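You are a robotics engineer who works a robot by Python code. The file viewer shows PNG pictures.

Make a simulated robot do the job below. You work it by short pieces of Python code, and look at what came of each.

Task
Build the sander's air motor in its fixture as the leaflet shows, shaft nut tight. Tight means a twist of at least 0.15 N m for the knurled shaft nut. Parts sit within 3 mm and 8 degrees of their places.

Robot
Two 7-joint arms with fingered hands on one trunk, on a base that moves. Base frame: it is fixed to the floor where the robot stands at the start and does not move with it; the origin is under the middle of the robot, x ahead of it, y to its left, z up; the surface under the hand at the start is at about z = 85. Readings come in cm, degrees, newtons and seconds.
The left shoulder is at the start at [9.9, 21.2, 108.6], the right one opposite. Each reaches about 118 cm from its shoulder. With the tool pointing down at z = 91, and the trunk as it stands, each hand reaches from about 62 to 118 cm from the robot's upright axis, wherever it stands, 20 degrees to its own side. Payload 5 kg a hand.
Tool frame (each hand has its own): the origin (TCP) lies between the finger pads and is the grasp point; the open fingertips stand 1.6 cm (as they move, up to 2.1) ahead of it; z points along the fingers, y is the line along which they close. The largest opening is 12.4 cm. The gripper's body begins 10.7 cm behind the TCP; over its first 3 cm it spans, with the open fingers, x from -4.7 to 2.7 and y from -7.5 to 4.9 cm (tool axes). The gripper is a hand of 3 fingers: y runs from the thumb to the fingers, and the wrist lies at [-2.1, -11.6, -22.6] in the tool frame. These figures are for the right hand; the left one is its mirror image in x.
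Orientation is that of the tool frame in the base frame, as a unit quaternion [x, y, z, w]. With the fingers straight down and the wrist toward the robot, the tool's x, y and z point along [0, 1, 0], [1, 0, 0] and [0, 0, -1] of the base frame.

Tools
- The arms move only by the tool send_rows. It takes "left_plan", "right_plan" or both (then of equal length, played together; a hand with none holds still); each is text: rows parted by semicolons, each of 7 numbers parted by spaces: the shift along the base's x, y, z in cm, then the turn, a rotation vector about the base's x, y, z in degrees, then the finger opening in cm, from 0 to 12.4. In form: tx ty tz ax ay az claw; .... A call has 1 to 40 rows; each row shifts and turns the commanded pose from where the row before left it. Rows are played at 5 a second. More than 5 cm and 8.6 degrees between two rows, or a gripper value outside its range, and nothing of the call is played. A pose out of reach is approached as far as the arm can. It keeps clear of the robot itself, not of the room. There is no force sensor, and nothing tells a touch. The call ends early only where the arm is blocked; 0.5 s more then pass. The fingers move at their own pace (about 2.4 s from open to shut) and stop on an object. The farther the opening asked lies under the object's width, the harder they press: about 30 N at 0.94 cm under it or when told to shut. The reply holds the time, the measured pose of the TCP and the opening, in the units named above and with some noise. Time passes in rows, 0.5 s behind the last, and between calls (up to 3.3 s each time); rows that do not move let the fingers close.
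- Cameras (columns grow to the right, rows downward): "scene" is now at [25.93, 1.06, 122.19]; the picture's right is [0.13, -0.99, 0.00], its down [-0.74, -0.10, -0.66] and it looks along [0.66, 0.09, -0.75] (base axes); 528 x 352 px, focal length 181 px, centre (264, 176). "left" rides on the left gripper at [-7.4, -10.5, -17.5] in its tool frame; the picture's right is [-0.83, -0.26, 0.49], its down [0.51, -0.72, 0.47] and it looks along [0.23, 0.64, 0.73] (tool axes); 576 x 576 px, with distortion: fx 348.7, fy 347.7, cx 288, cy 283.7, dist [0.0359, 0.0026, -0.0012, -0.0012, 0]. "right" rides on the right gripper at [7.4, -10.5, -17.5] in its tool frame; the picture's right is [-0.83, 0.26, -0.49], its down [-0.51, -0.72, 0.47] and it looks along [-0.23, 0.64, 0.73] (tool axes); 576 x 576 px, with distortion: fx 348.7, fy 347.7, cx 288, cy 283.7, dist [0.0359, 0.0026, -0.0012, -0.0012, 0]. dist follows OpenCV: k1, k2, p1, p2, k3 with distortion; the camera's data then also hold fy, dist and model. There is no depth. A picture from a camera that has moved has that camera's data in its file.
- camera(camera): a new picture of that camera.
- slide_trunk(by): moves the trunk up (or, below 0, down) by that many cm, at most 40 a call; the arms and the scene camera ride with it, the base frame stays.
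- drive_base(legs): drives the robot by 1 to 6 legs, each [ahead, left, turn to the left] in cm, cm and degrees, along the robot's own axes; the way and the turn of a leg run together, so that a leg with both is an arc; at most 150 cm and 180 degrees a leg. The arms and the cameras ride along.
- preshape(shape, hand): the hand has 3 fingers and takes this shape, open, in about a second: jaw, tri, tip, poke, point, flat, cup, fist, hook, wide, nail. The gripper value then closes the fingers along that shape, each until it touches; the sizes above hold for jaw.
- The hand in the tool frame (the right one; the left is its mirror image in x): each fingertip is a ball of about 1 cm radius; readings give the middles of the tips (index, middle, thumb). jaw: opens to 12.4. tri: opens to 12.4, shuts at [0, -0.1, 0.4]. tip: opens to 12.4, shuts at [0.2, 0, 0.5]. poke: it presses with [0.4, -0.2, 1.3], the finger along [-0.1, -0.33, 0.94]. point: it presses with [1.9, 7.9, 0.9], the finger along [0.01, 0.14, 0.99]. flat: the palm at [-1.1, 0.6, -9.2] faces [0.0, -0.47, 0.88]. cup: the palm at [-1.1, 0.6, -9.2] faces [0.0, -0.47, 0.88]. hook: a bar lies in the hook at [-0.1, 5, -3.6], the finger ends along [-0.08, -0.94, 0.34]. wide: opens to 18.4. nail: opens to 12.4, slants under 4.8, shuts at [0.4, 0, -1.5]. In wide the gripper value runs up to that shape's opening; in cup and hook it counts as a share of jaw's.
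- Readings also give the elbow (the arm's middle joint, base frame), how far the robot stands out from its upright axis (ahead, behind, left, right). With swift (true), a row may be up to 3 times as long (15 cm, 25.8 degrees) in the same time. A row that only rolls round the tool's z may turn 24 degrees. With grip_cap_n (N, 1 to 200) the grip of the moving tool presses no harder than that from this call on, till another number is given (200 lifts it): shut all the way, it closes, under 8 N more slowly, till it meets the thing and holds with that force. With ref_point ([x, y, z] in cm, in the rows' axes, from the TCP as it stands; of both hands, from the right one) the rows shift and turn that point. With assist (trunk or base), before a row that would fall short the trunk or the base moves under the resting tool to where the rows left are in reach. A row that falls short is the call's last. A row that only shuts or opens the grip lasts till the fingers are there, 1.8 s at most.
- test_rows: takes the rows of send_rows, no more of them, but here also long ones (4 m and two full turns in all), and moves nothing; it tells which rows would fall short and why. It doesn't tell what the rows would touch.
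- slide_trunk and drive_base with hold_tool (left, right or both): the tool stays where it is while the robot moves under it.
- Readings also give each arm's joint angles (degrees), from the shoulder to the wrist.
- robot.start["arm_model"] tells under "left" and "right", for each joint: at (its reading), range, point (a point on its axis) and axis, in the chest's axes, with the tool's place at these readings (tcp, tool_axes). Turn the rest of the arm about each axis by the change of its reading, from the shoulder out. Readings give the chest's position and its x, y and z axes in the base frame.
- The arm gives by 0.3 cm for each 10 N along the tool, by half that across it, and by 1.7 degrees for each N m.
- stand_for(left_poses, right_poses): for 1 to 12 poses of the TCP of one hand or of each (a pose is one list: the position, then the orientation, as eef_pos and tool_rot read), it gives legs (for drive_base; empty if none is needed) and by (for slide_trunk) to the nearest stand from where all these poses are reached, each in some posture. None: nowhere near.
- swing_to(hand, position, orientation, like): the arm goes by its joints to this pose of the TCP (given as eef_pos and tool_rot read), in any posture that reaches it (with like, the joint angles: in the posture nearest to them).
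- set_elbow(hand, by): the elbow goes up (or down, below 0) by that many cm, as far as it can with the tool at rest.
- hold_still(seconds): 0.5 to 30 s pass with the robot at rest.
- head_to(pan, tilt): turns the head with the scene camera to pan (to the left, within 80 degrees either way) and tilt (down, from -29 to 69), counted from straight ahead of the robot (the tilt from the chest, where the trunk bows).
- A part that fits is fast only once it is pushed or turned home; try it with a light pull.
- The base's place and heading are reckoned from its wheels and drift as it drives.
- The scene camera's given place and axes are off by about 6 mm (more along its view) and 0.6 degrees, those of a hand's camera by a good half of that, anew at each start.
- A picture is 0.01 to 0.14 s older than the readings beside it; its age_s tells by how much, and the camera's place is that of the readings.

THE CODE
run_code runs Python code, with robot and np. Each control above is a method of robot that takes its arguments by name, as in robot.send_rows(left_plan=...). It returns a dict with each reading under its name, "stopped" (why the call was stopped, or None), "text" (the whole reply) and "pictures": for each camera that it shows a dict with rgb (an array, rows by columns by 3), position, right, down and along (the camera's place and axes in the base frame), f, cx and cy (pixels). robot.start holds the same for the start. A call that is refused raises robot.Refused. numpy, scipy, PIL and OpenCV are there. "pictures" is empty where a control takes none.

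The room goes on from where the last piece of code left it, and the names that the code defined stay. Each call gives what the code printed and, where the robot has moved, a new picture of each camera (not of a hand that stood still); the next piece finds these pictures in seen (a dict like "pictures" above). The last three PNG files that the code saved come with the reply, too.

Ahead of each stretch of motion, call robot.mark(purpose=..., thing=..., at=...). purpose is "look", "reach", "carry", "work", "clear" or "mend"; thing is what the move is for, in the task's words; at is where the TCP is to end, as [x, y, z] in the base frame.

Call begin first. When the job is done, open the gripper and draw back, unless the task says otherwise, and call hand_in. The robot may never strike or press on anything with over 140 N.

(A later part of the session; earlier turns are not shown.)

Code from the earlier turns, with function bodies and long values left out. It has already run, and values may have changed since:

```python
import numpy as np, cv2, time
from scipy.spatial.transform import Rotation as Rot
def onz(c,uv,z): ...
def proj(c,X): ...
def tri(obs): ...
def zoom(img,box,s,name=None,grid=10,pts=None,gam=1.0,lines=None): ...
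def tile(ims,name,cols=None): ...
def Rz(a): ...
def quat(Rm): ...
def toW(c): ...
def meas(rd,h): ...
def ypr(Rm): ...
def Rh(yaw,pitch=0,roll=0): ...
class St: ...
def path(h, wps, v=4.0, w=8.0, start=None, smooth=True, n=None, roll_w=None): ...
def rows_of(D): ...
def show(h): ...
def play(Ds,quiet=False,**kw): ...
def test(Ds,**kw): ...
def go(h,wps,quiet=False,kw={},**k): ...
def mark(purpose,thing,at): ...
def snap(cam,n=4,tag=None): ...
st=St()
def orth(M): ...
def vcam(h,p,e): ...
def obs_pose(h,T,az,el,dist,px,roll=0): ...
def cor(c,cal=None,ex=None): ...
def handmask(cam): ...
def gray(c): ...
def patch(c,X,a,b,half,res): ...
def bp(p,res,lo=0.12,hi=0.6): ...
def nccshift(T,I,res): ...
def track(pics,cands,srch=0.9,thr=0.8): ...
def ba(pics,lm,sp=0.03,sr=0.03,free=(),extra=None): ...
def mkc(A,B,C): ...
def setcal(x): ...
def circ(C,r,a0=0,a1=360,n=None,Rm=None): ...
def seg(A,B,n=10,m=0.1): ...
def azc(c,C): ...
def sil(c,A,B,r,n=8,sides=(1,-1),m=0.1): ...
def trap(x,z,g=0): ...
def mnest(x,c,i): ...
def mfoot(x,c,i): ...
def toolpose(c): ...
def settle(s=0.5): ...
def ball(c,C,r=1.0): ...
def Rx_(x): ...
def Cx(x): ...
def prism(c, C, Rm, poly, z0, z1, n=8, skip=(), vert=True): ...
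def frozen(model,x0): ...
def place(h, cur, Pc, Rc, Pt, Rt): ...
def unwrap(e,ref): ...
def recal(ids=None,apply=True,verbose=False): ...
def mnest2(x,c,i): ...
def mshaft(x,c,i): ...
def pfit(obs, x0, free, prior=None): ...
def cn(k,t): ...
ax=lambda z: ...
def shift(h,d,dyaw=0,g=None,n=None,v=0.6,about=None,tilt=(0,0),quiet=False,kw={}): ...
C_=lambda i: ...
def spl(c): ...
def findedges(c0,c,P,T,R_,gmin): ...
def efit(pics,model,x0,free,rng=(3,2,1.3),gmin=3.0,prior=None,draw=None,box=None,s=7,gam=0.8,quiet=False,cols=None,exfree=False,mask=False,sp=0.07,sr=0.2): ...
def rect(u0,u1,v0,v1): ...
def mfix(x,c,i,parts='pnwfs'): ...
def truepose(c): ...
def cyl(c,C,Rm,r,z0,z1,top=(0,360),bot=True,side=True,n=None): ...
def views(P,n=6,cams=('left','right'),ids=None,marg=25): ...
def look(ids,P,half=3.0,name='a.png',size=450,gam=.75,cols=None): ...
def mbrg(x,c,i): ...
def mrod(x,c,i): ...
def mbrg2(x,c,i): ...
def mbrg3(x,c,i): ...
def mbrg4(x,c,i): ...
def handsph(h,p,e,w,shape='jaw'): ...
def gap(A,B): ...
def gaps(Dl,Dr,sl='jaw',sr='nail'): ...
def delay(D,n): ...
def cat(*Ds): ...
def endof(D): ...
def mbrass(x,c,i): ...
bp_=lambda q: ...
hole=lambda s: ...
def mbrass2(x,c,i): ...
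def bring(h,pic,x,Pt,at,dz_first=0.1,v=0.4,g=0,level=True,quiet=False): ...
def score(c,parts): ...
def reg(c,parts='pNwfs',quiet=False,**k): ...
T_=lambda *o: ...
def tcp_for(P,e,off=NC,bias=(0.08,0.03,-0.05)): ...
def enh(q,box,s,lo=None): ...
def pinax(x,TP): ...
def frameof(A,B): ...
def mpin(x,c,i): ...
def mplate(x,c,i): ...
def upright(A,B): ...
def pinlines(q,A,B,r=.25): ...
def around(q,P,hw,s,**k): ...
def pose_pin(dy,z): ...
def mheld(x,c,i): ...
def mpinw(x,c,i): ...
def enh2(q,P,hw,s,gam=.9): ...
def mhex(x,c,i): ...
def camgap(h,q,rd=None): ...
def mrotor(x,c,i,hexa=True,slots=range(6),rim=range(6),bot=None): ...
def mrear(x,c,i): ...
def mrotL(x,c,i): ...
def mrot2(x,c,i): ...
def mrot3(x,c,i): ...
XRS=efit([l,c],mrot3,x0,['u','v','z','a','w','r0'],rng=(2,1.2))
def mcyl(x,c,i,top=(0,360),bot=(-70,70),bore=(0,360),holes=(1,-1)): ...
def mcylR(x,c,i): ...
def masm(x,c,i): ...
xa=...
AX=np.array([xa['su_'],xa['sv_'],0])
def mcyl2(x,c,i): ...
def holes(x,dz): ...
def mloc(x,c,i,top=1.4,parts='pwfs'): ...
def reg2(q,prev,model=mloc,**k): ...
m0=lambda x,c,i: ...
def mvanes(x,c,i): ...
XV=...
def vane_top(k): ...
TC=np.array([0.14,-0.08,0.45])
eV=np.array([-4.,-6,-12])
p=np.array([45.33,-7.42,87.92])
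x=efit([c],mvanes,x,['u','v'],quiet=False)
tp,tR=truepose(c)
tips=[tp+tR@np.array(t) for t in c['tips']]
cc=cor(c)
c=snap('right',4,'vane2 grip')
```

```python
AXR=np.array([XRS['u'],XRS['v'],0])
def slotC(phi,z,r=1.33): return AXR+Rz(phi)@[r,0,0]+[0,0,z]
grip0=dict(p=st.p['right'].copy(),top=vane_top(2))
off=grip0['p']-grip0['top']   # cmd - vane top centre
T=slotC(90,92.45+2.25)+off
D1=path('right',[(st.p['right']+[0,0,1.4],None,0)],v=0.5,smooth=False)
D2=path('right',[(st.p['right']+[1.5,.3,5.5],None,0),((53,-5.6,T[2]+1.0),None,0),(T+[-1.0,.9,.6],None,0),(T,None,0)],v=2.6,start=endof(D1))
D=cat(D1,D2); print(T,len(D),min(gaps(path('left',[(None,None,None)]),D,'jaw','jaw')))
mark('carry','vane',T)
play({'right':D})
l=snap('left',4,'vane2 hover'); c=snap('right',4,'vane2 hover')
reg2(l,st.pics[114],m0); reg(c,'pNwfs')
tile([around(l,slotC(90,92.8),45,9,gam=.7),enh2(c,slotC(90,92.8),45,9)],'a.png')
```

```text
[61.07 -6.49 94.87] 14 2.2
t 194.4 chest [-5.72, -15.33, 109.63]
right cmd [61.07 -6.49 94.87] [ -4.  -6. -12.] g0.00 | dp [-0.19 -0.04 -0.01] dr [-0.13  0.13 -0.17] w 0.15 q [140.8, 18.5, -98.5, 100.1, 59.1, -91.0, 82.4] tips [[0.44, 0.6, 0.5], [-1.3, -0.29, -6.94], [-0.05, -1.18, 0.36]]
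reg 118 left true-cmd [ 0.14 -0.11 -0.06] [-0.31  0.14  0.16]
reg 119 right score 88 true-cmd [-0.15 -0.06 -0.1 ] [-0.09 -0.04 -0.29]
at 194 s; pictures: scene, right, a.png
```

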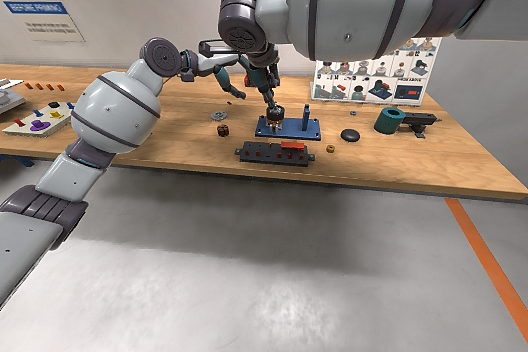

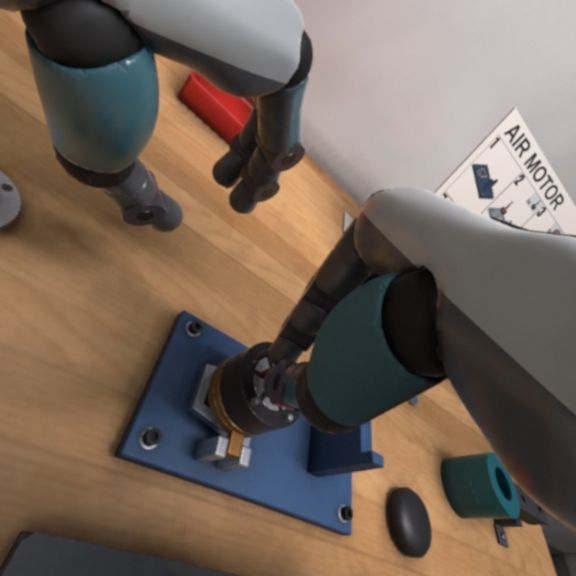

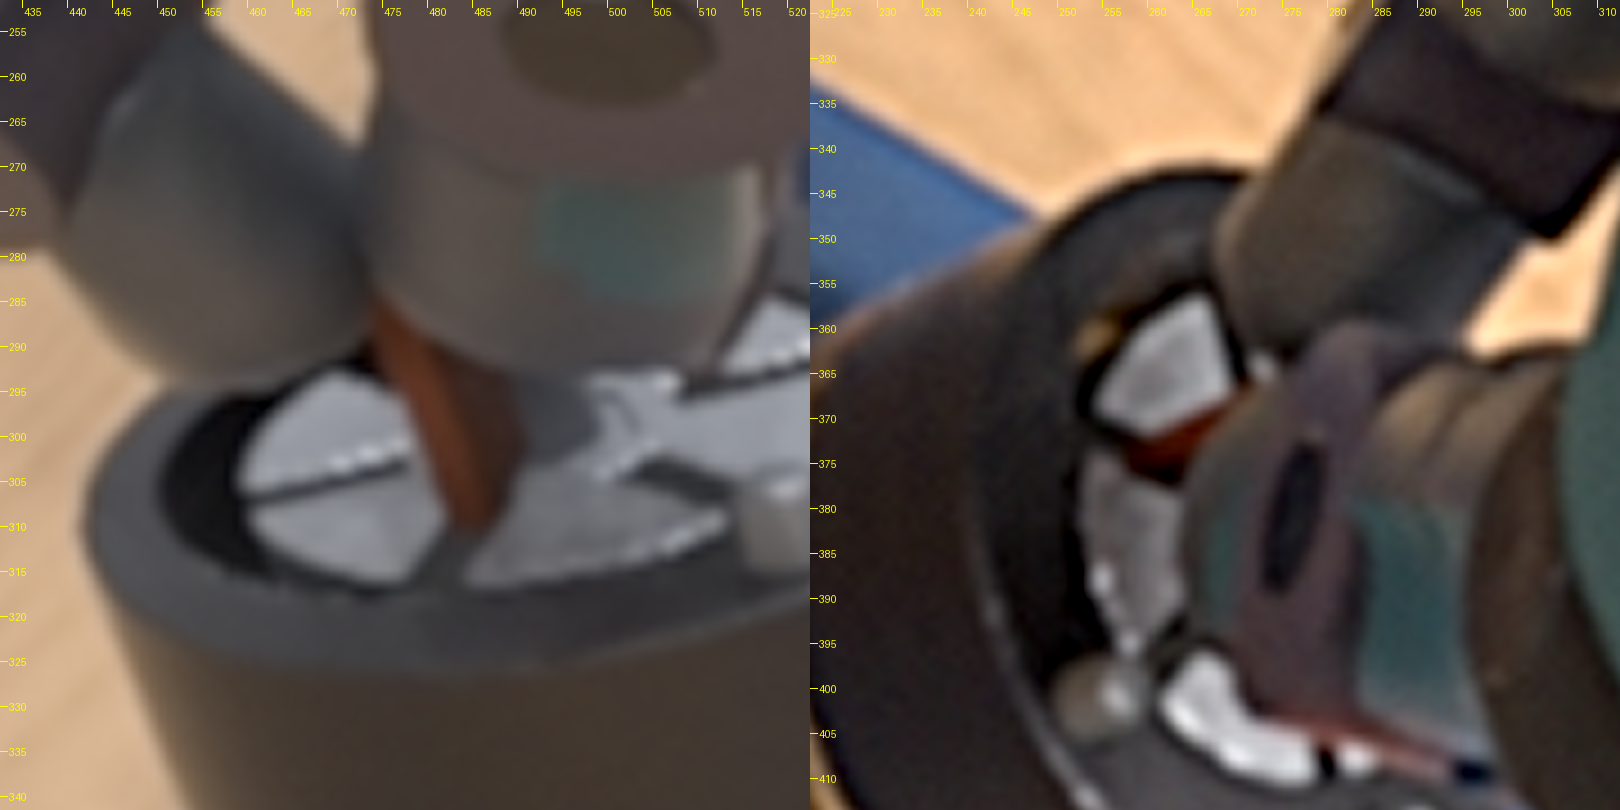

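```python
print(XRS)
ZT=91.8
def slotlines(phi,z=ZT,w=.18):
    return [np.array([AXR+Rz(phi)@q+[0,0,z] for q in [(1.79,w,0),(.8,w,0),(.8,-w,0),(1.79,-w,0)]])]
def vaneR(x): return Rot.from_rotvec(np.radians([x['ru'],x['rv'],0])).as_matrix()@Rz(x['a'])   # local x radial(width), y thickness
def vanelines(x,H=2.25):
    C=Cx(x);Rm=vaneR(x);q=rect(-.465,.465,-.145,.145)
    B=[C+Rm@np.r_[k,0] for k in q];T=[b+Rm@[0,0,H] for b in B]
    return [np.array(B+B[:1])]+[np.array([b,t]) for b,t in zip(B,T)]
def ov(q,P,L,hw=35,s=11,gam=.7):
    cc=cor(q);return around(q,P,hw,s,gam=gam,lines=[proj(cc,k) for k in L])
def mvane(x,c,i):
    C=Cx(x);Rm=vaneR(x);E=[]
    q=rect(-.465,.465,-.145,.145);B=[C+Rm@np.r_[k,0] for k in q];o=c['position']
    vis=[np.cross(B[(k+1)%4]-B[k],Rm[:,2])@(o-B[k])>0 for k in range(4)]
    st.vk[1]+=1; vis=st.vc.setdefault(tuple(st.vk),vis)
    hv=x['hv'][i]
    for k in range(4):
        if vis[k]: E.append(seg(B[k],B[(k+1)%4],6 if k%2==0 else 3,.2))
        if vis[k] or vis[k-1]:
            h=hv[k] if not np.isscalar(hv) else hv
            if h>0: E.append(seg(B[k],B[k]+Rm@[0,0,h],max(3,int(h/.1)),.12))
    return E
x0=dict(u=61.0,v=-6.6,z=92.35,a=90,ru=0,rv=0)
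cn_=lambda sx,sy,z=0:(lambda x:Cx(x)+vaneR(x)@[sx*.465,sy*.145,z])
x0=pfit([(l,cn_(1,-1),(482.3,310.7)),(l,cn_(1,1),(486.5,311.3)),(l,cn_(-1,1),(490.7,302.3)),(c,cn_(1,-1),(257.3,373))],x0,['u','v','z','a'])
x0['hv']=[[1.2,.9,0,1.3],[.3,0,0,1.0]]
x=efit([l,c],mvane,x0,['u','v','z','a','ru','rv'],rng=(2,1.3),prior=dict(ru=5,rv=5,a=5),draw='b.png',box=30,s=12)
L=sum([slotlines(p) for p in range(30,360,60)],[])
tile([ov(l,slotC(90,92.5),vanelines(x)+L),ov(c,slotC(90,92.5),vanelines(x)+L)],'a.png')
```

```text
{'u': np.float64(61.08290250885148), 'v': np.float64(-7.919670257970461), 'z': np.float64(91.8091592446752), 'a': np.float64(-0.023540727252125297), 'r': np.float64(1.8040680710085706), 'f': np.float64(0.51035868783051), 'w': np.float64(0.3410146622507958), 'r0': np.float64(0.796912675506796), 'h': np.float64(2.319390576601939), 'ru': 0, 'rv': 0}
pfit u=60.906 v=-6.762 z=92.077 a=99.227 res [-0.4  0.6  1.  -0.3  0.1 -0.1  0.3 -0.9]
u=60.913(0.03) v=-6.865(0.04) z=92.057(0.03) a=97.247(0.80) ru=-2.148(2.78) rv=-0.757(1.96) | n [(37, 42), (18, 22)] med 0.2
at 194 s; pictures: b.png, a.png
```

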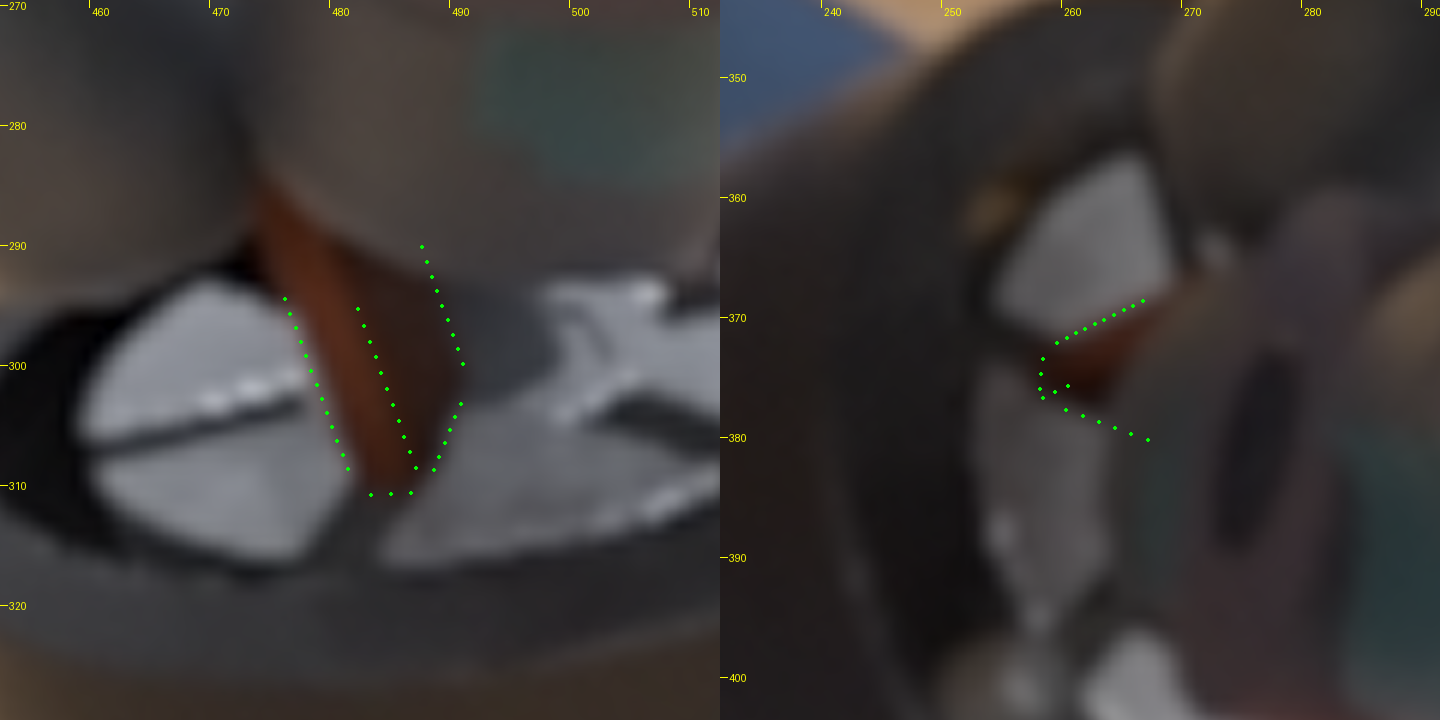

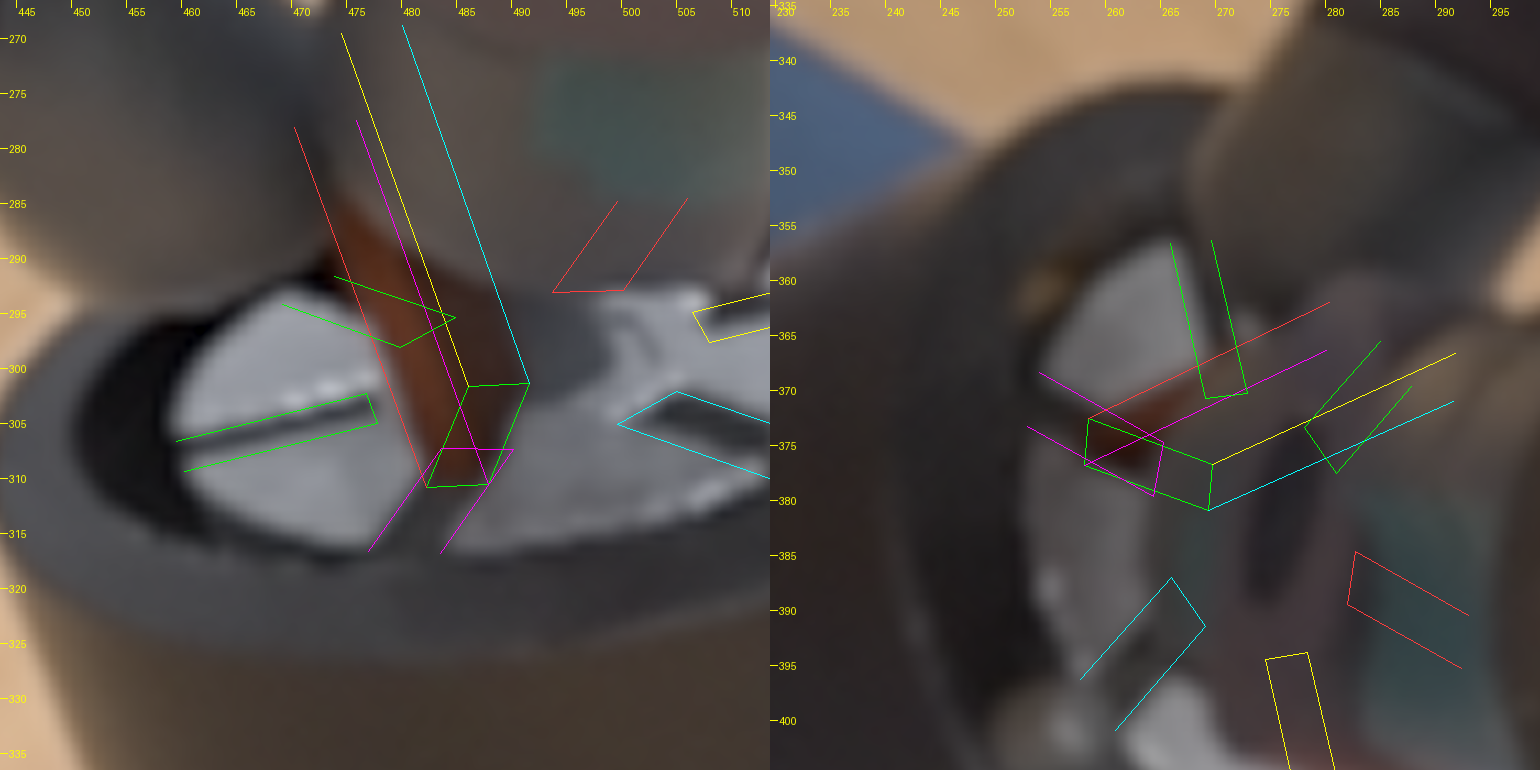

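```python
print(xa)
def mtop(x,c,i,slots=range(30,360,60),fix=True):
    E=m0(x,c,i) if fix else []
    CC=np.array([xa['cu'],xa['cv'],91.83]) if 'cu' in xa else AX+[0,0,91.83]
    for p in slots:
        for s in (-1,1): E.append(seg(AXR+Rz(p)@[.85,s*.171,ZT],AXR+Rz(p)@[1.77,s*.171,ZT],7,.05))
        E.append(circ(AXR+[0,0,ZT],1.804,p+9,p+51,8))
    return E
for q in (l,c):
    cc=cor(q); d=AXR+[0,0,92]-cc['position']; print(q['id'],'cam az',azc(cc,AXR),'el',np.degrees(np.arcsin(-d[2]/np.linalg.norm(d))),np.linalg.norm(d))
    for z in (92.0,92.15,92.3,92.45):
        uv=proj(cc,cn_(1,0)(x))[0]; print('  ',z,onz(cc,uv,z))
tile([zoom(st.pics[116],(245,345,305,390),14,gam=.55,grid=5),zoom(st.pics[117],(245,345,305,390),14,gam=.55,grid=5),zoom(c,(245,345,305,390),14,gam=.55,grid=5),zoom(st.pics[114],(455,275,515,320),14,gam=.8,grid=5,lines=[proj(cor(st.pics[114]),k) for k in L])],'a.png',2)
```

```text
{'bu': np.float64(61.05880689168229), 'bv': np.float64(-7.893585579342022), 'Au': np.float64(59.11275209749764), 'Av': np.float64(-9.291291066439177), 'Bu': np.float64(59.14925799526034), 'Bv': np.float64(-6.5427343159760305), 'su_': np.float64(61.061963404142105), 'sv_': np.float64(-7.953019485596521)}
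118 cam az 117.50644574942287 el 28.85873183752693 24.448576354270212
   92.0 [60.89 -6.46 92.  ]
   92.15 [60.76 -6.24 92.15]
   92.3 [60.64 -6.02 92.3 ]
   92.45 [60.52 -5.79 92.45]
119 cam az 130.35255855855777 el 45.32991966306876 24.475974347751688
   92.0 [60.88 -6.43 92.  ]
   92.15 [60.78 -6.33 92.15]
   92.3 [60.69 -6.23 92.3 ]
   92.45 [60.6  -6.13 92.45]
at 194 s; pictures: a.png
```

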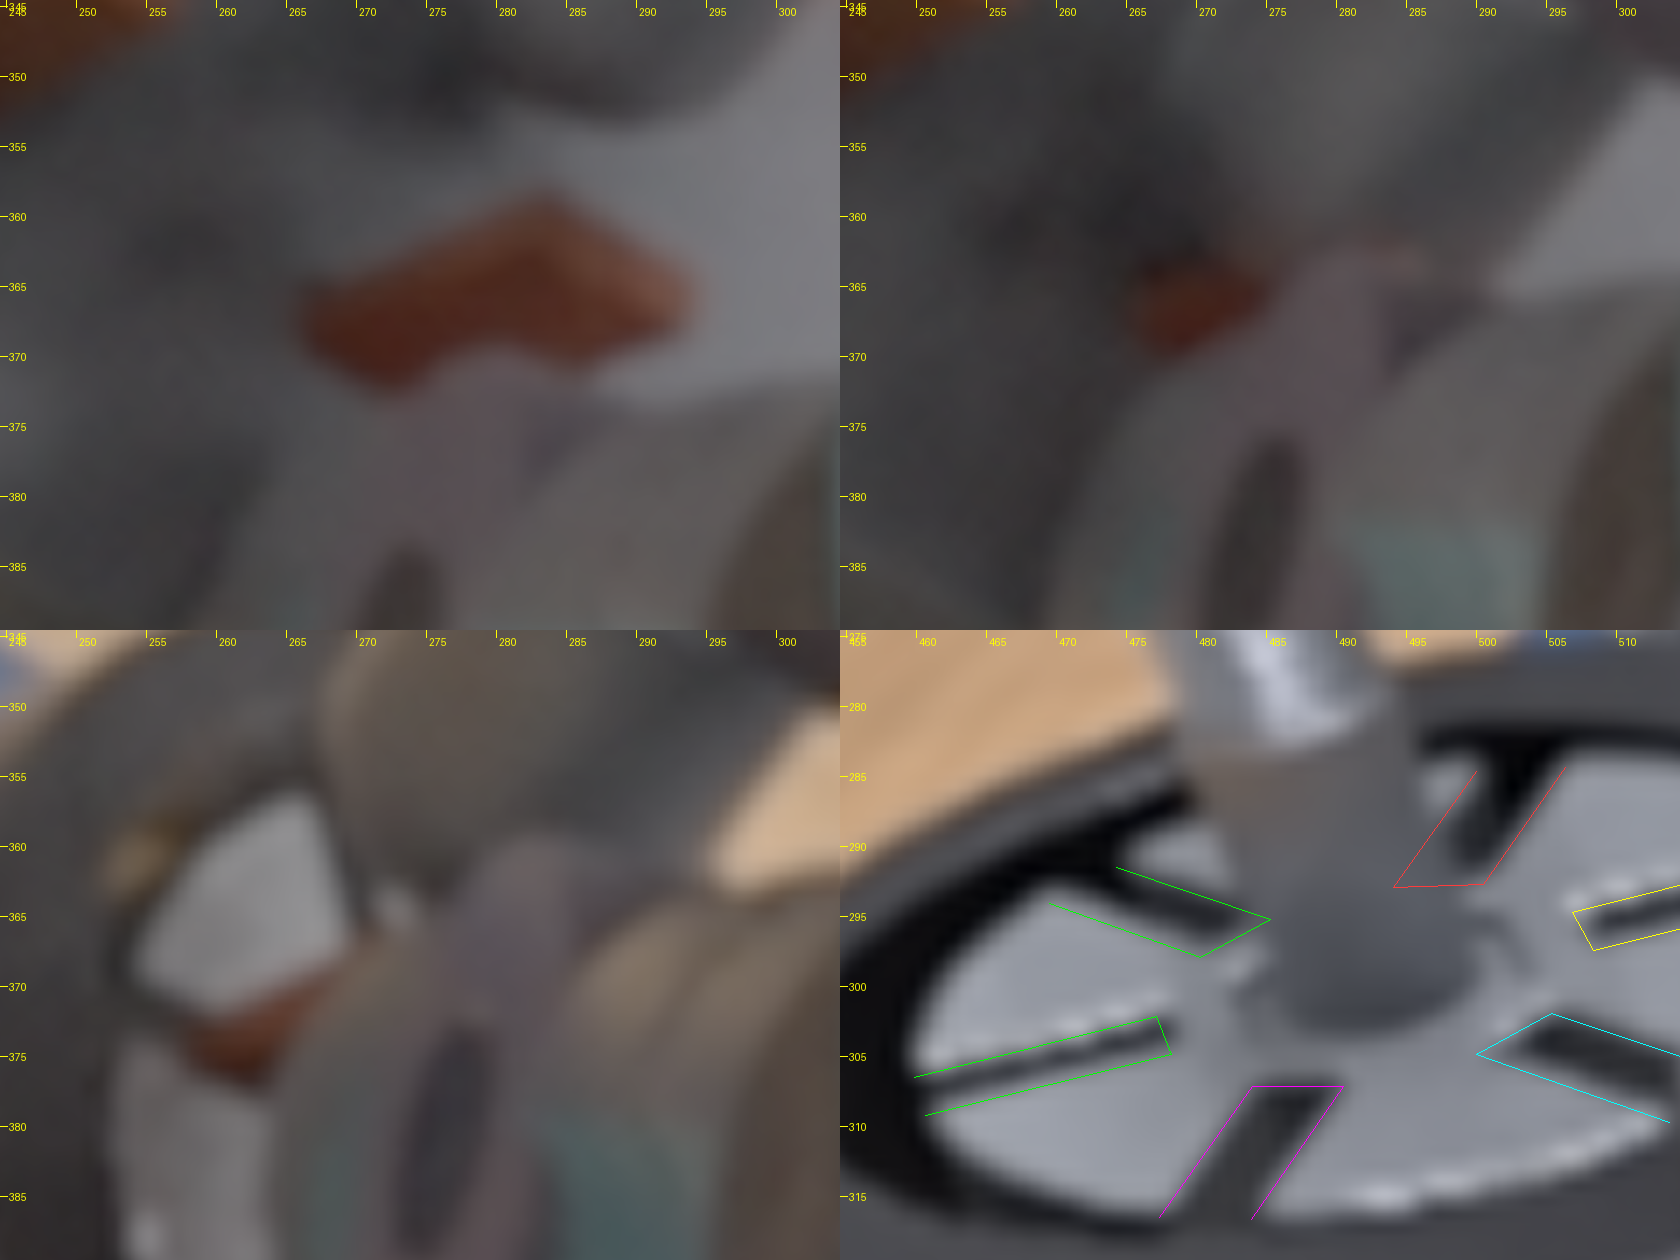

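```python
def chroma(q):
    a=np.asarray(q['rgb'],np.float32); d=a[...,0]-0.5*(a[...,1]+a[...,2])
    return d
def chv(q,P,hw,s,lines=None,k=5):
    cc=cor(q);uv=proj(cc,P)[0];d=np.clip(chroma(q)*k+40,0,255)
    return zoom(np.stack([d]*3,-1),(uv[0]-hw,uv[1]-hw,uv[0]+hw,uv[1]+hw),s,grid=5,lines=None if lines is None else [proj(cc,k_) for k_ in lines])
for q in (l,c):
    e0=q['ex'].copy()
    efit([q],lambda x,c_,i:mtop(x,c_,i),{},[],exfree=True,mask=True,rng=(1.6,1.1),sp=.1)
    print(q['id'],proj(cor(q),AXR+[0,1.3,91.8])-proj(cor(q,None,e0),AXR+[0,1.3,91.8]))
tp,tR=truepose(c); print(tp-c['cp'])
bl=[tp+tR@np.array(t) for t in [(.3,.98,.5),(0,-1.2,.33)]]
cl=cor(l)
tile([chv(l,Cx(x),22,16,vanelines(x)),chv(c,Cx(x),22,16,vanelines(x),k=7),around(l,Cx(x)+[0,0,1.2],44,8,lines=[ball(cl,bl[0],.9),ball(cl,bl[1],1.05)]),ov(c,Cx(x),L,22,16,.6)],'a.png',2)
```

```text
| n [(170, 334)] med 0.21 ex [[-0.05 -0.09 -0.05 -0.01 -0.09 -0.01]]
118 [[ 0.03 -0.63]]
 | n [(145, 402)] med 0.19 ex [[ 0.13  0.05 -0.11 -0.15  0.06  0.07]]
119 [[0.29 0.1 ]]
[-0.13 -0.06 -0.14]
at 194 s; pictures: a.png
```

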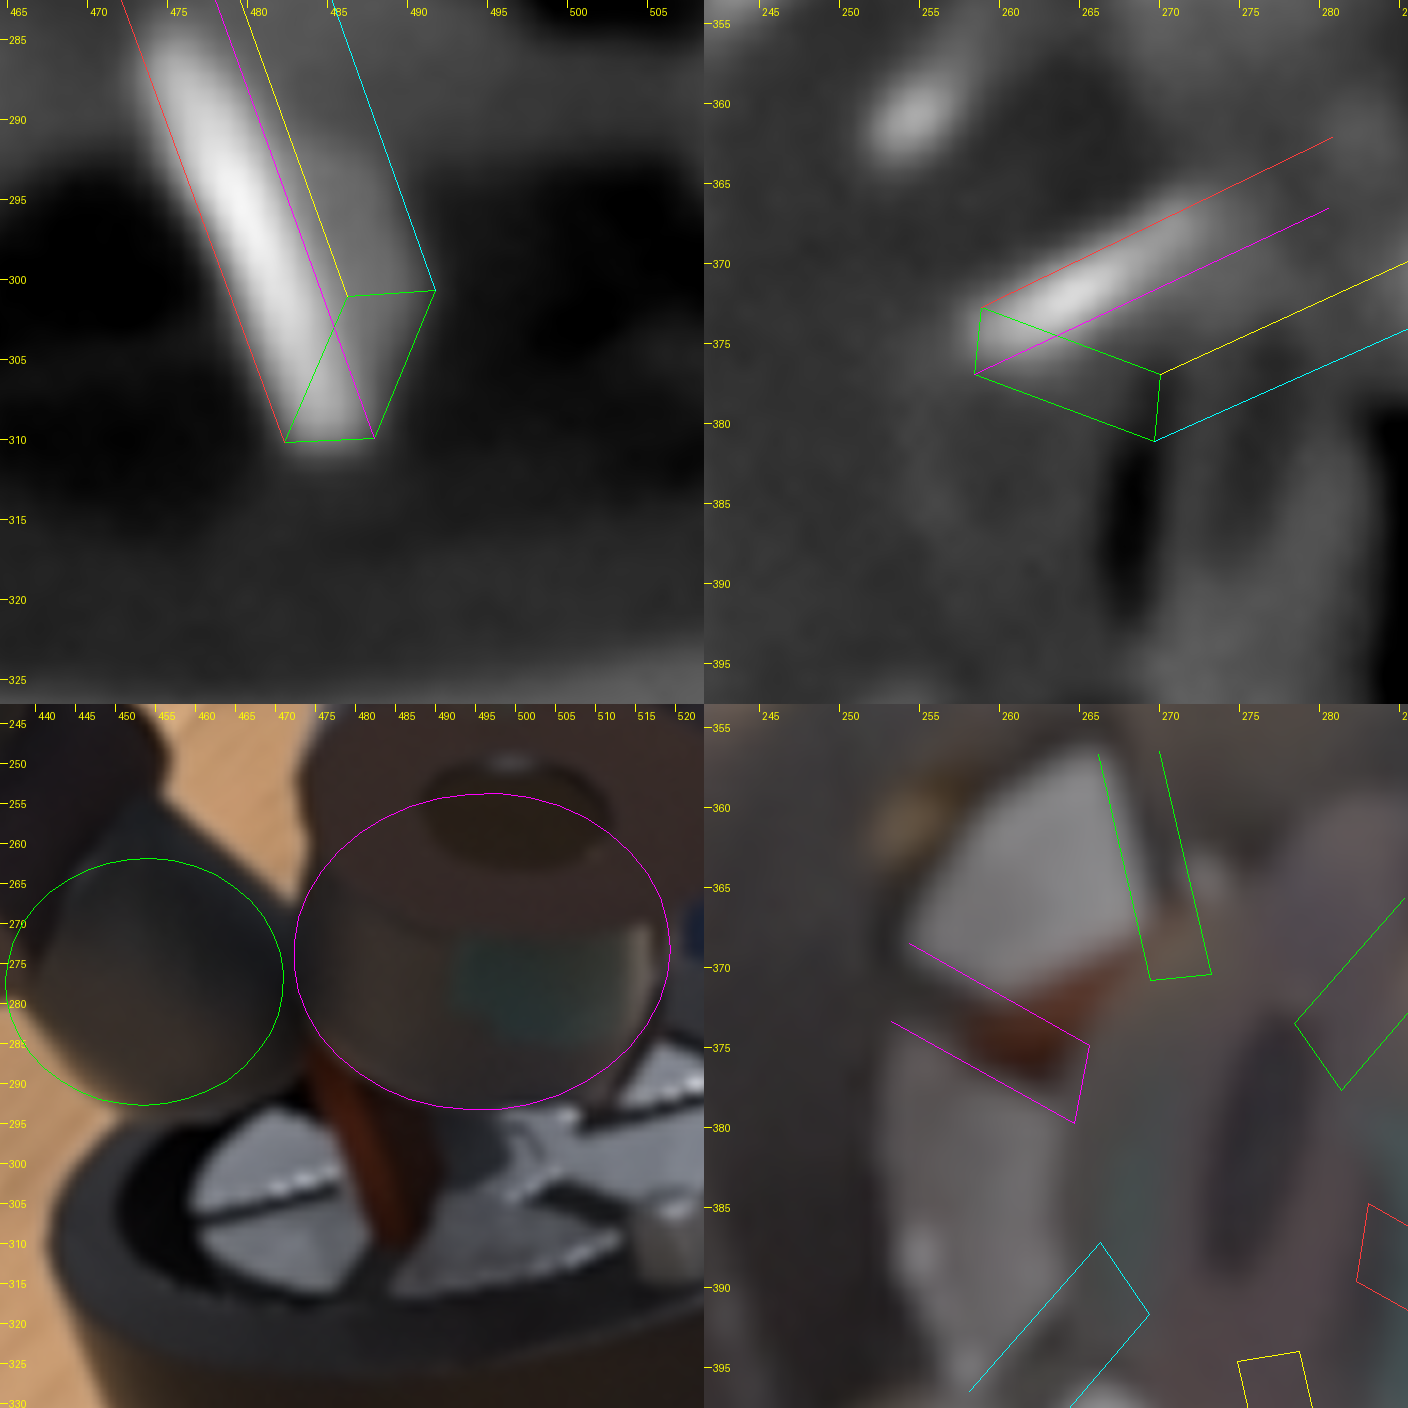

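```python
x=efit([l,c],mvane,x,['u','v','z','a','ru','rv'],rng=(1.6,1.2),prior=dict(ru=3,rv=3))
xx=dict(x); xx.update(u=60.85,v=-6.77,z=92.14)
tgt=slotC(90,92.0,1.40); d=tgt-Cx(xx); print(d)
shift('right',d,-6.5,about=Cx(xx)+[0.13,0.06,0],n=2)
def both(tag,lp=None,slots=range(30,360,60)):
    global l,c
    pl=[q for q in st.pics if q['cam']=='left' and 'ex' in q][-1]
    l=snap('left',5,tag); c=snap('right',5,tag)
    l['ex']=pl['ex'].copy(); reg(c,'pNwfs',quiet=True)
    for q in (l,c):
        efit([q],lambda x,c_,i:mtop(x,c_,i,slots),{},[],exfree=True,mask=True,rng=(2.5,1.6,1.1),sp=.1,quiet=True)
        a,b=truepose(q); print(q['id'],q['cam'],'true-cmd',a-q['cp'],ypr(b)-ypr(Rh(*q['ce'])))
both('vane2 mouth')
x1=dict(x); x1.update(u=tgt[0],v=tgt[1],z=tgt[2],a=90)
x=efit([l,c],mvane,x1,['u','v','z','a','ru','rv'],rng=(2.5,1.6,1.2),prior=dict(ru=3,rv=3))
tile([ov(l,Cx(x)+[0,0,.3],[],22,16),ov(c,Cx(x),[],22,16,.6),ov(l,Cx(x)+[0,0,.3],vanelines(x)+slotlines(90),22,16),ov(c,Cx(x),vanelines(x)+slotlines(90),22,16,.6)],'a.png',2)
```

```text
u=60.918(0.02) v=-6.836(0.04) z=92.026(0.03) a=97.370(0.78) ru=-2.075(2.26) rv=-1.516(1.47) | n [(38, 42), (19, 22)] med 0.16 
[ 0.23  0.25 -0.14]
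t 195.3 chest [-5.7, -15.34, 109.63]
right cmd [61.33 -6.25 94.73] [-10.5  -6.  -12. ] g0.00 | dp [-0.07  0.09 -0.03] dr [ 0.08 -0.05  0.04] w 0.15 q [140.4, 16.4, -98.3, 97.5, 60.0, -95.2, 86.7] tips [[0.44, 0.6, 0.5], [-1.3, -0.29, -6.94], [-0.05, -1.18, 0.36]]
120 left true-cmd [ 0.18 -0.12 -0.15] [-0.21  0.02  0.14]
121 right true-cmd [-0.09 -0.04 -0.09] [-0.03 -0.09 -0.13]
u=61.240(0.03) v=-6.709(0.06) z=91.900(0.04) a=83.287(1.11) ru=-4.459(2.94) rv=-1.813(1.92) | n [(37, 42), (15, 22)] med 0.12
at 195 s; pictures: scene, right, a.png
```

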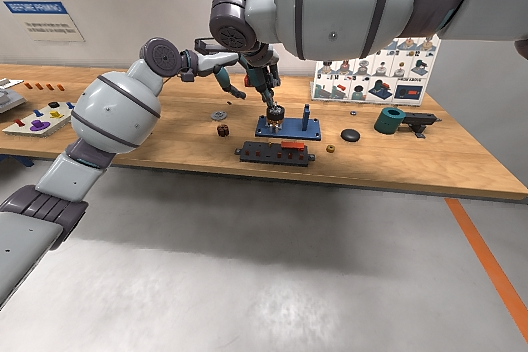

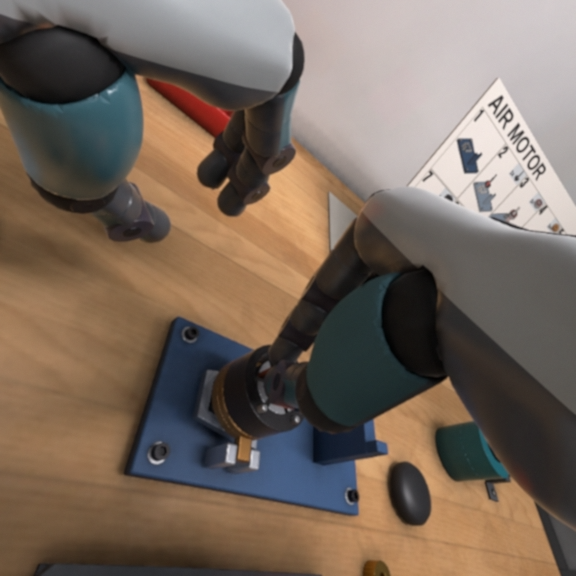

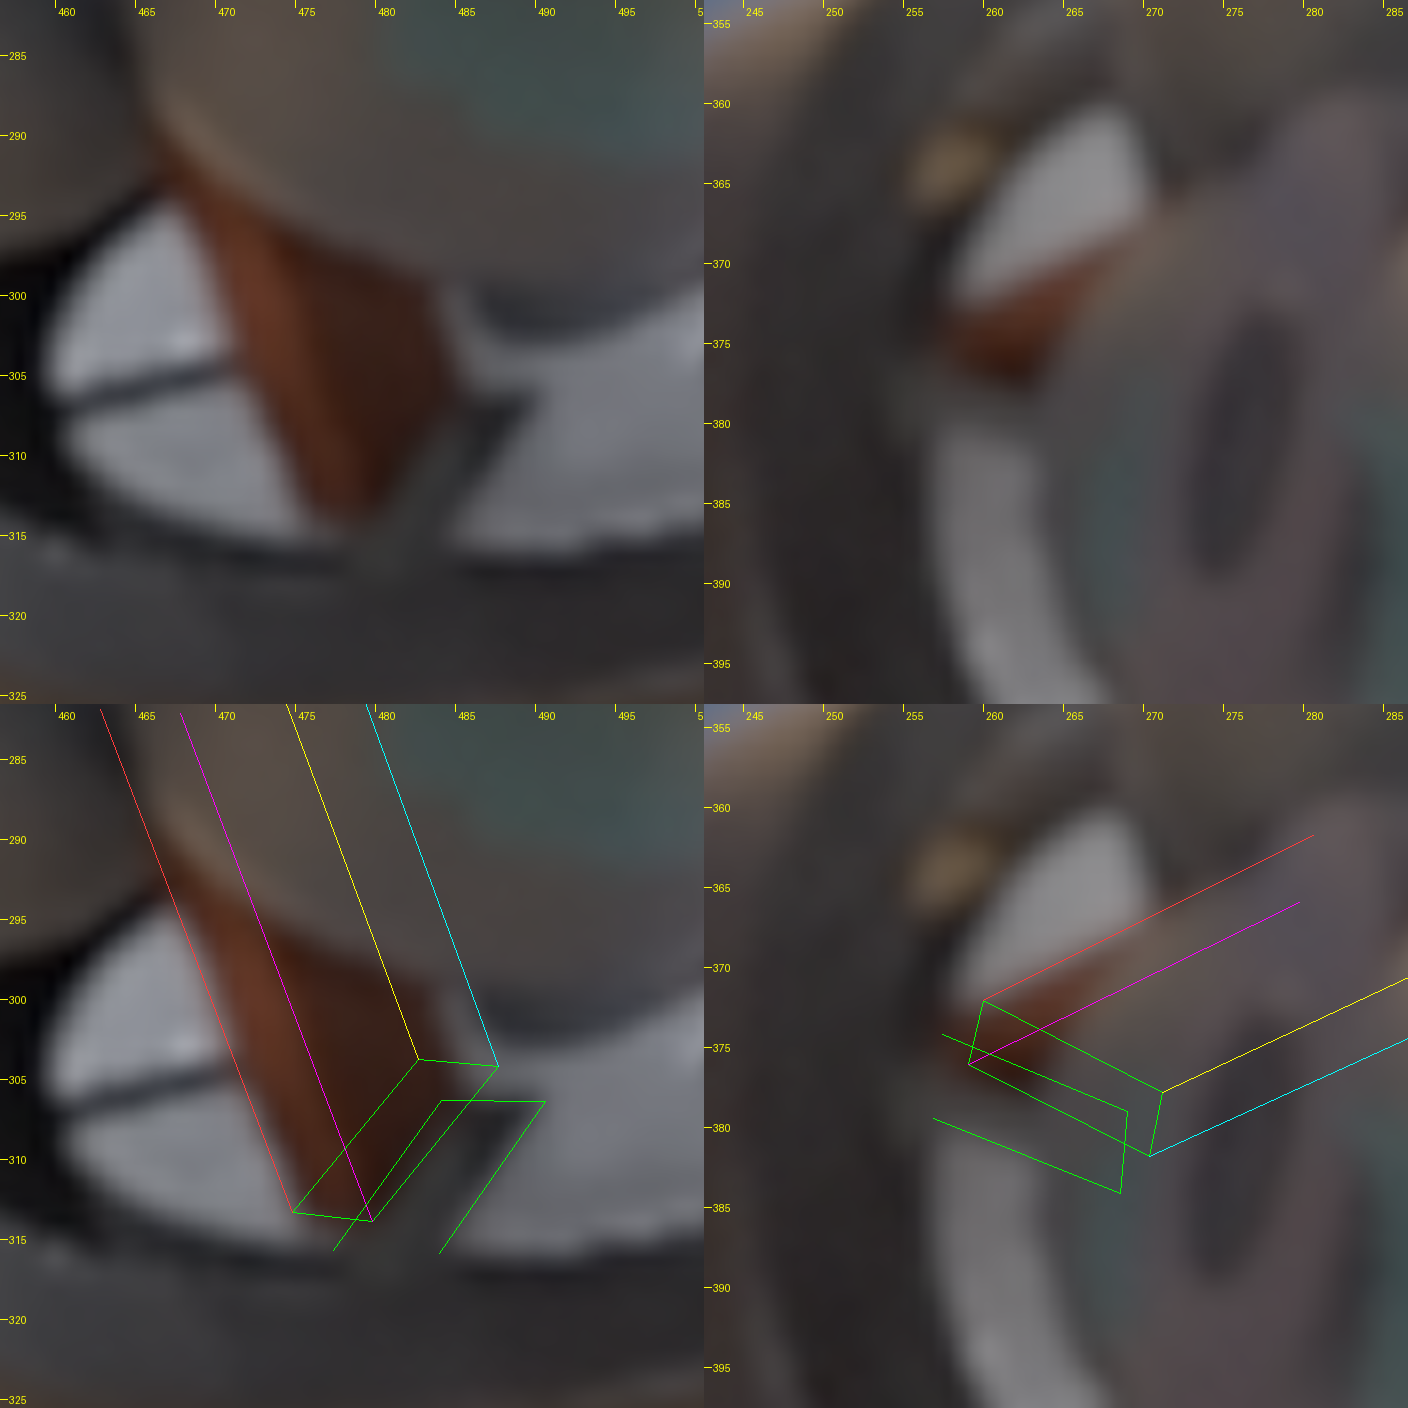

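```python
for (a,ua,b,ub) in [(118,(484.8,311),119,(257.7,374.3)),(120,(477.8,314.5),121,(257.6,374.4))]:
    A,B=cor(st.pics[a]),cor(st.pics[b]); print(tri([(A,ua),(B,ub)]),truepose(st.pics[b])[0])
    for z in (91.8,91.9,92.0,92.1,92.2,92.3): print('  ',z,onz(A,ua,z),onz(B,ub,z))
# vane in tray relative to hand at grip
tp0,tR0=truepose(st.pics[116]); tp,tR=truepose(c)
for H in (2.25,2.35):
    P=vane_top(2)+[0,.465,-H]; Pt=tR0.T@(P-tp0); print(H,'tool',Pt,'now',tp+tR@Pt,proj(cor(c),tp+tR@Pt),proj(cor(l),tp+tR@Pt))
tile([chv(l,Cx(x),22,16),chv(c,Cx(x),22,16,k=7)],'a.png',2)
```

```text
(array([60.86, -6.33, 92.02]), [0.01, 0.01]) [60.94 -6.55 94.73]
   91.8 [61.04 -6.66 91.8 ] [61.01 -6.48 91.8 ]
   91.9 [60.95 -6.52 91.9 ] [60.94 -6.42 91.9 ]
   92.0 [60.87 -6.37 92.  ] [60.88 -6.35 92.  ]
   92.1 [60.79 -6.22 92.1 ] [60.82 -6.28 92.1 ]
   92.2 [60.7  -6.07 92.2 ] [60.75 -6.22 92.2 ]
   92.3 [60.62 -5.92 92.3 ] [60.69 -6.15 92.3 ]
(array([61.17, -6.04, 91.95]), [0.0, 0.0]) [61.24 -6.29 94.64]
   91.8 [61.29 -6.25 91.8 ] [61.25 -6.14 91.8 ]
   91.9 [61.2  -6.11 91.9 ] [61.2  -6.07 91.9 ]
   92.0 [61.12 -5.96 92.  ] [61.14 -6.   92.  ]
   92.1 [61.03 -5.81 92.1 ] [61.09 -5.92 92.1 ]
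   92.2 [60.95 -5.67 92.2 ] [61.03 -5.85 92.2 ]
   92.3 [60.86 -5.52 92.3 ] [60.98 -5.78 92.3 ]
2.25 tool [ 0.81 -0.26  2.18] now [61.28 -5.96 92.32] [[260.51 370.72]] [[473.05 309.75]]
2.35 tool [ 0.83 -0.27  2.28] now [61.28 -5.96 92.22] [[259.53 371.17]] [[473.59 311.21]]
at 195 s; pictures: a.png
```

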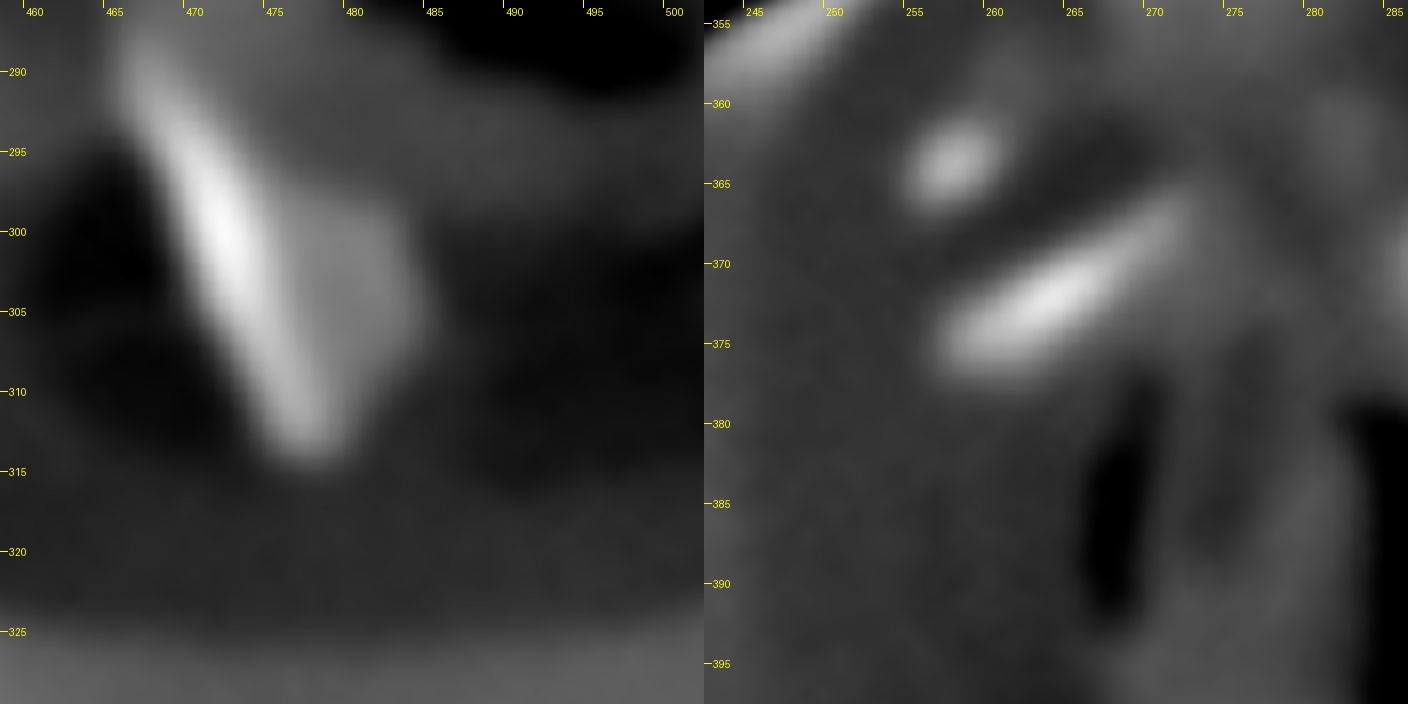

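```python
p=st.p['right'].copy()
D=cat(path('right',[(p+[-.09,0,-.03],None,0)],n=1))
D=cat(D,path('right',[(p+[-.09,0,-.45],None,0)],n=3,smooth=False,start=endof(D)))
play({'right':D})
both('vane2 in')
P=slotC(90,91.8,1.4)
tile([ov(l,P+[0,0,.3],[],22,16),ov(c,P,[],22,16,.6),ov(l,P+[0,0,.3],slotlines(90),22,16),ov(c,P,slotlines(90),22,16,.6)],'a.png',2)
```

```text
t 196.5 chest [-5.71, -15.32, 109.63]
right cmd [61.24 -6.25 94.28] [-10.5  -6.  -12. ] g0.00 | dp [-0.11 -0.07 -0.08] dr [0.01 0.06 0.11] w 0.03 q [140.2, 16.4, -98.4, 97.6, 59.7, -95.1, 86.7] tips [[0.44, 0.6, 0.5], [-1.33, -0.2, -7.05], [-0.12, -1.21, 0.45]]
122 left true-cmd [ 0.18 -0.12 -0.14] [-0.38  0.07  0.21]
123 right true-cmd [ 0.02 -0.09 -0.03] [-0.01 -0.12 -0.23]
at 196 s; pictures: scene, right, a.png
```

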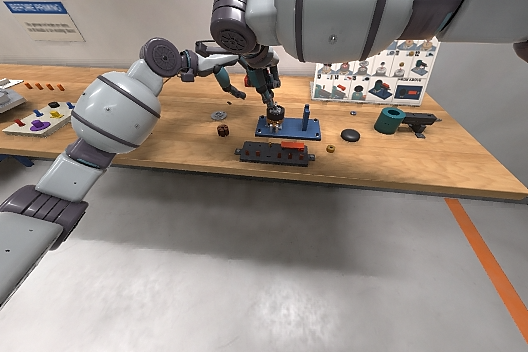

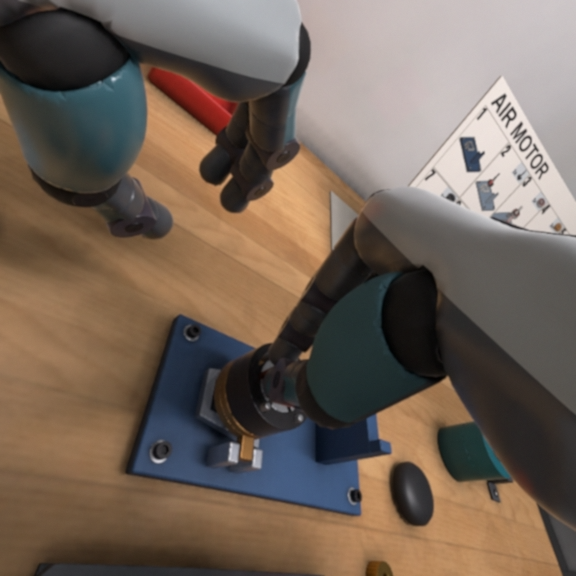

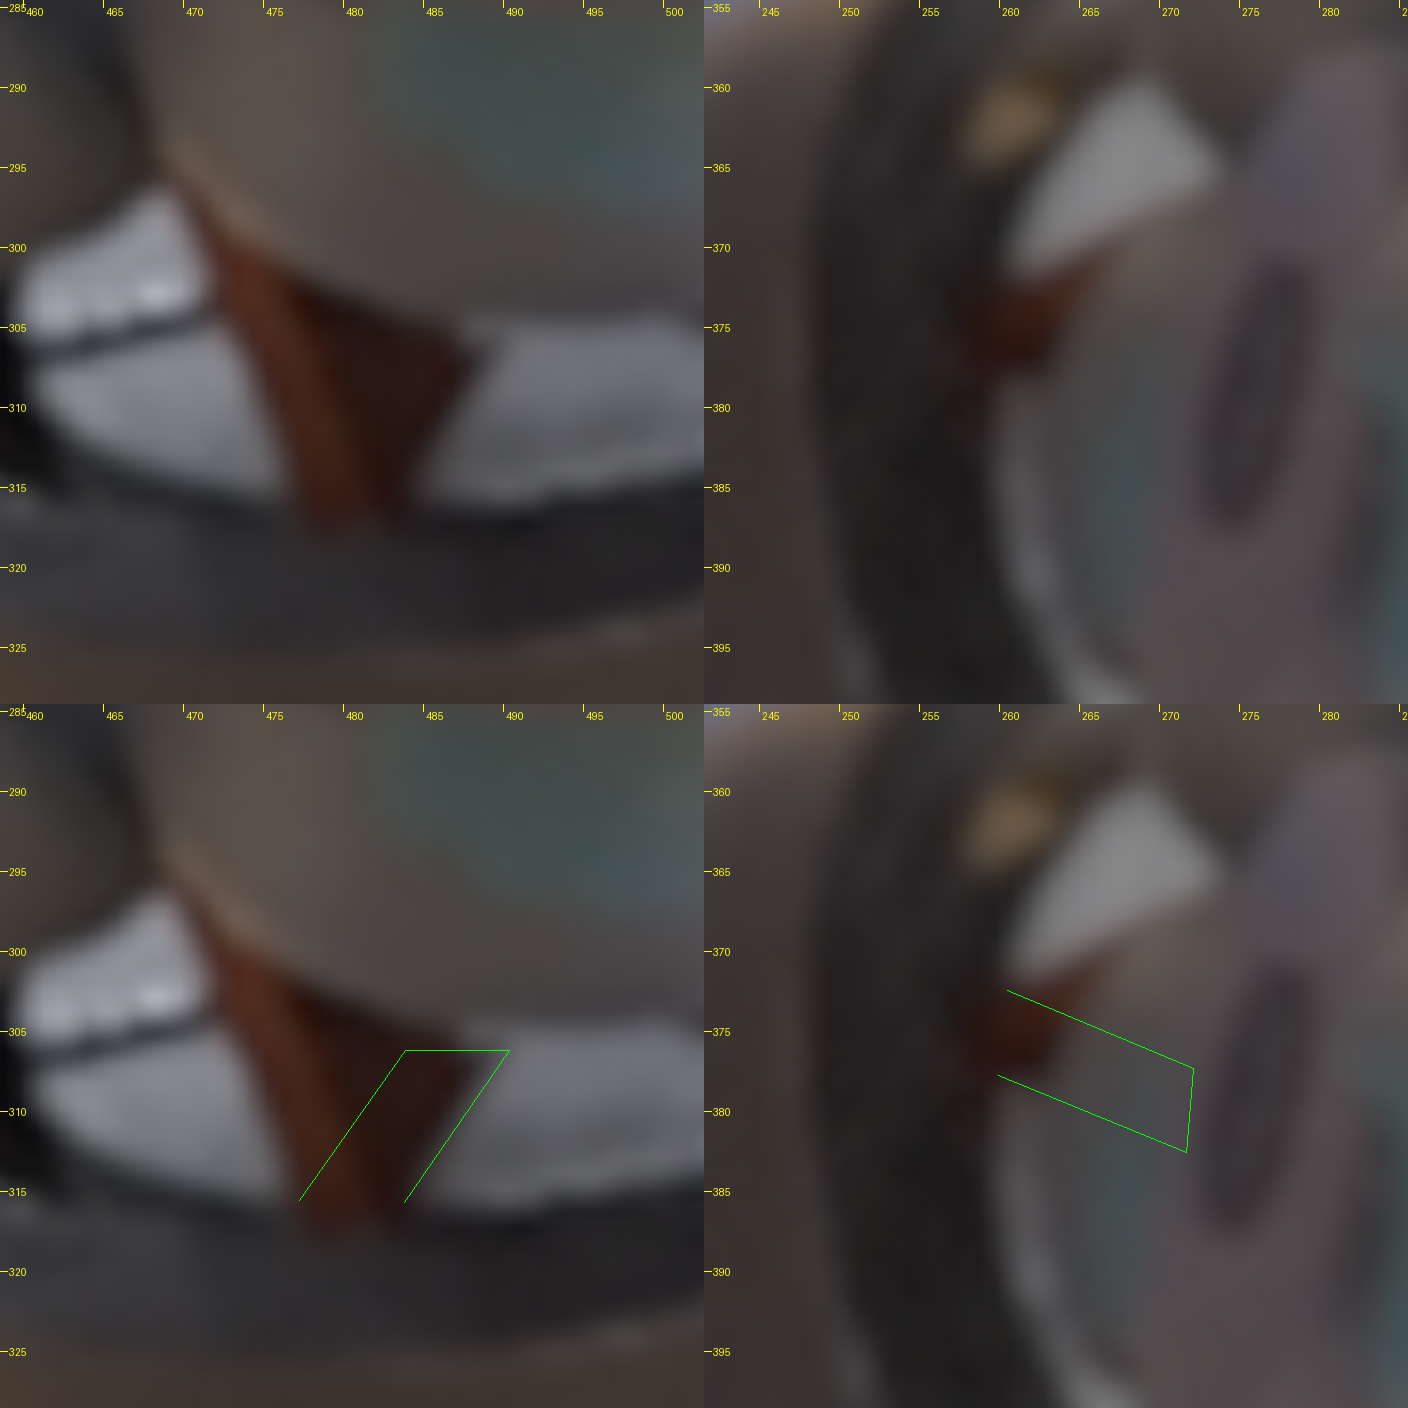

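```python
p=st.p['right'].copy()
D=path('right',[(p+[-.04,0,-.36],None,0)],n=2,smooth=False)
D=cat(D,path('right',[(None,None,1.3)],n=1,start=endof(D)))
play({'right':D})
both('vane2 released')
tile([ov(l,P+[0,0,.3],[],35,11),ov(c,P,[],35,11,.6)],'a.png',2)
```

```text
t 198.3 chest [-5.71, -15.32, 109.63]
right cmd [61.2  -6.25 93.92] [-10.5  -6.  -12. ] g1.30 | dp [ 0.08  0.08 -0.02] dr [0.01 0.06 0.11] w 1.32 q [139.8, 16.3, -98.5, 97.5, 59.3, -94.9, 86.9] tips [[0.24, 1.64, 0.51], [-1.23, -0.52, -5.71], [0.01, -1.71, 0.39]]
124 left true-cmd [ 0.16 -0.12 -0.14] [-0.34 -0.01  0.24]
125 right true-cmd [ 0.14  0.01 -0.08] [-0.02 -0.08 -0.2 ]
at 198 s; pictures: scene, right, a.png
```

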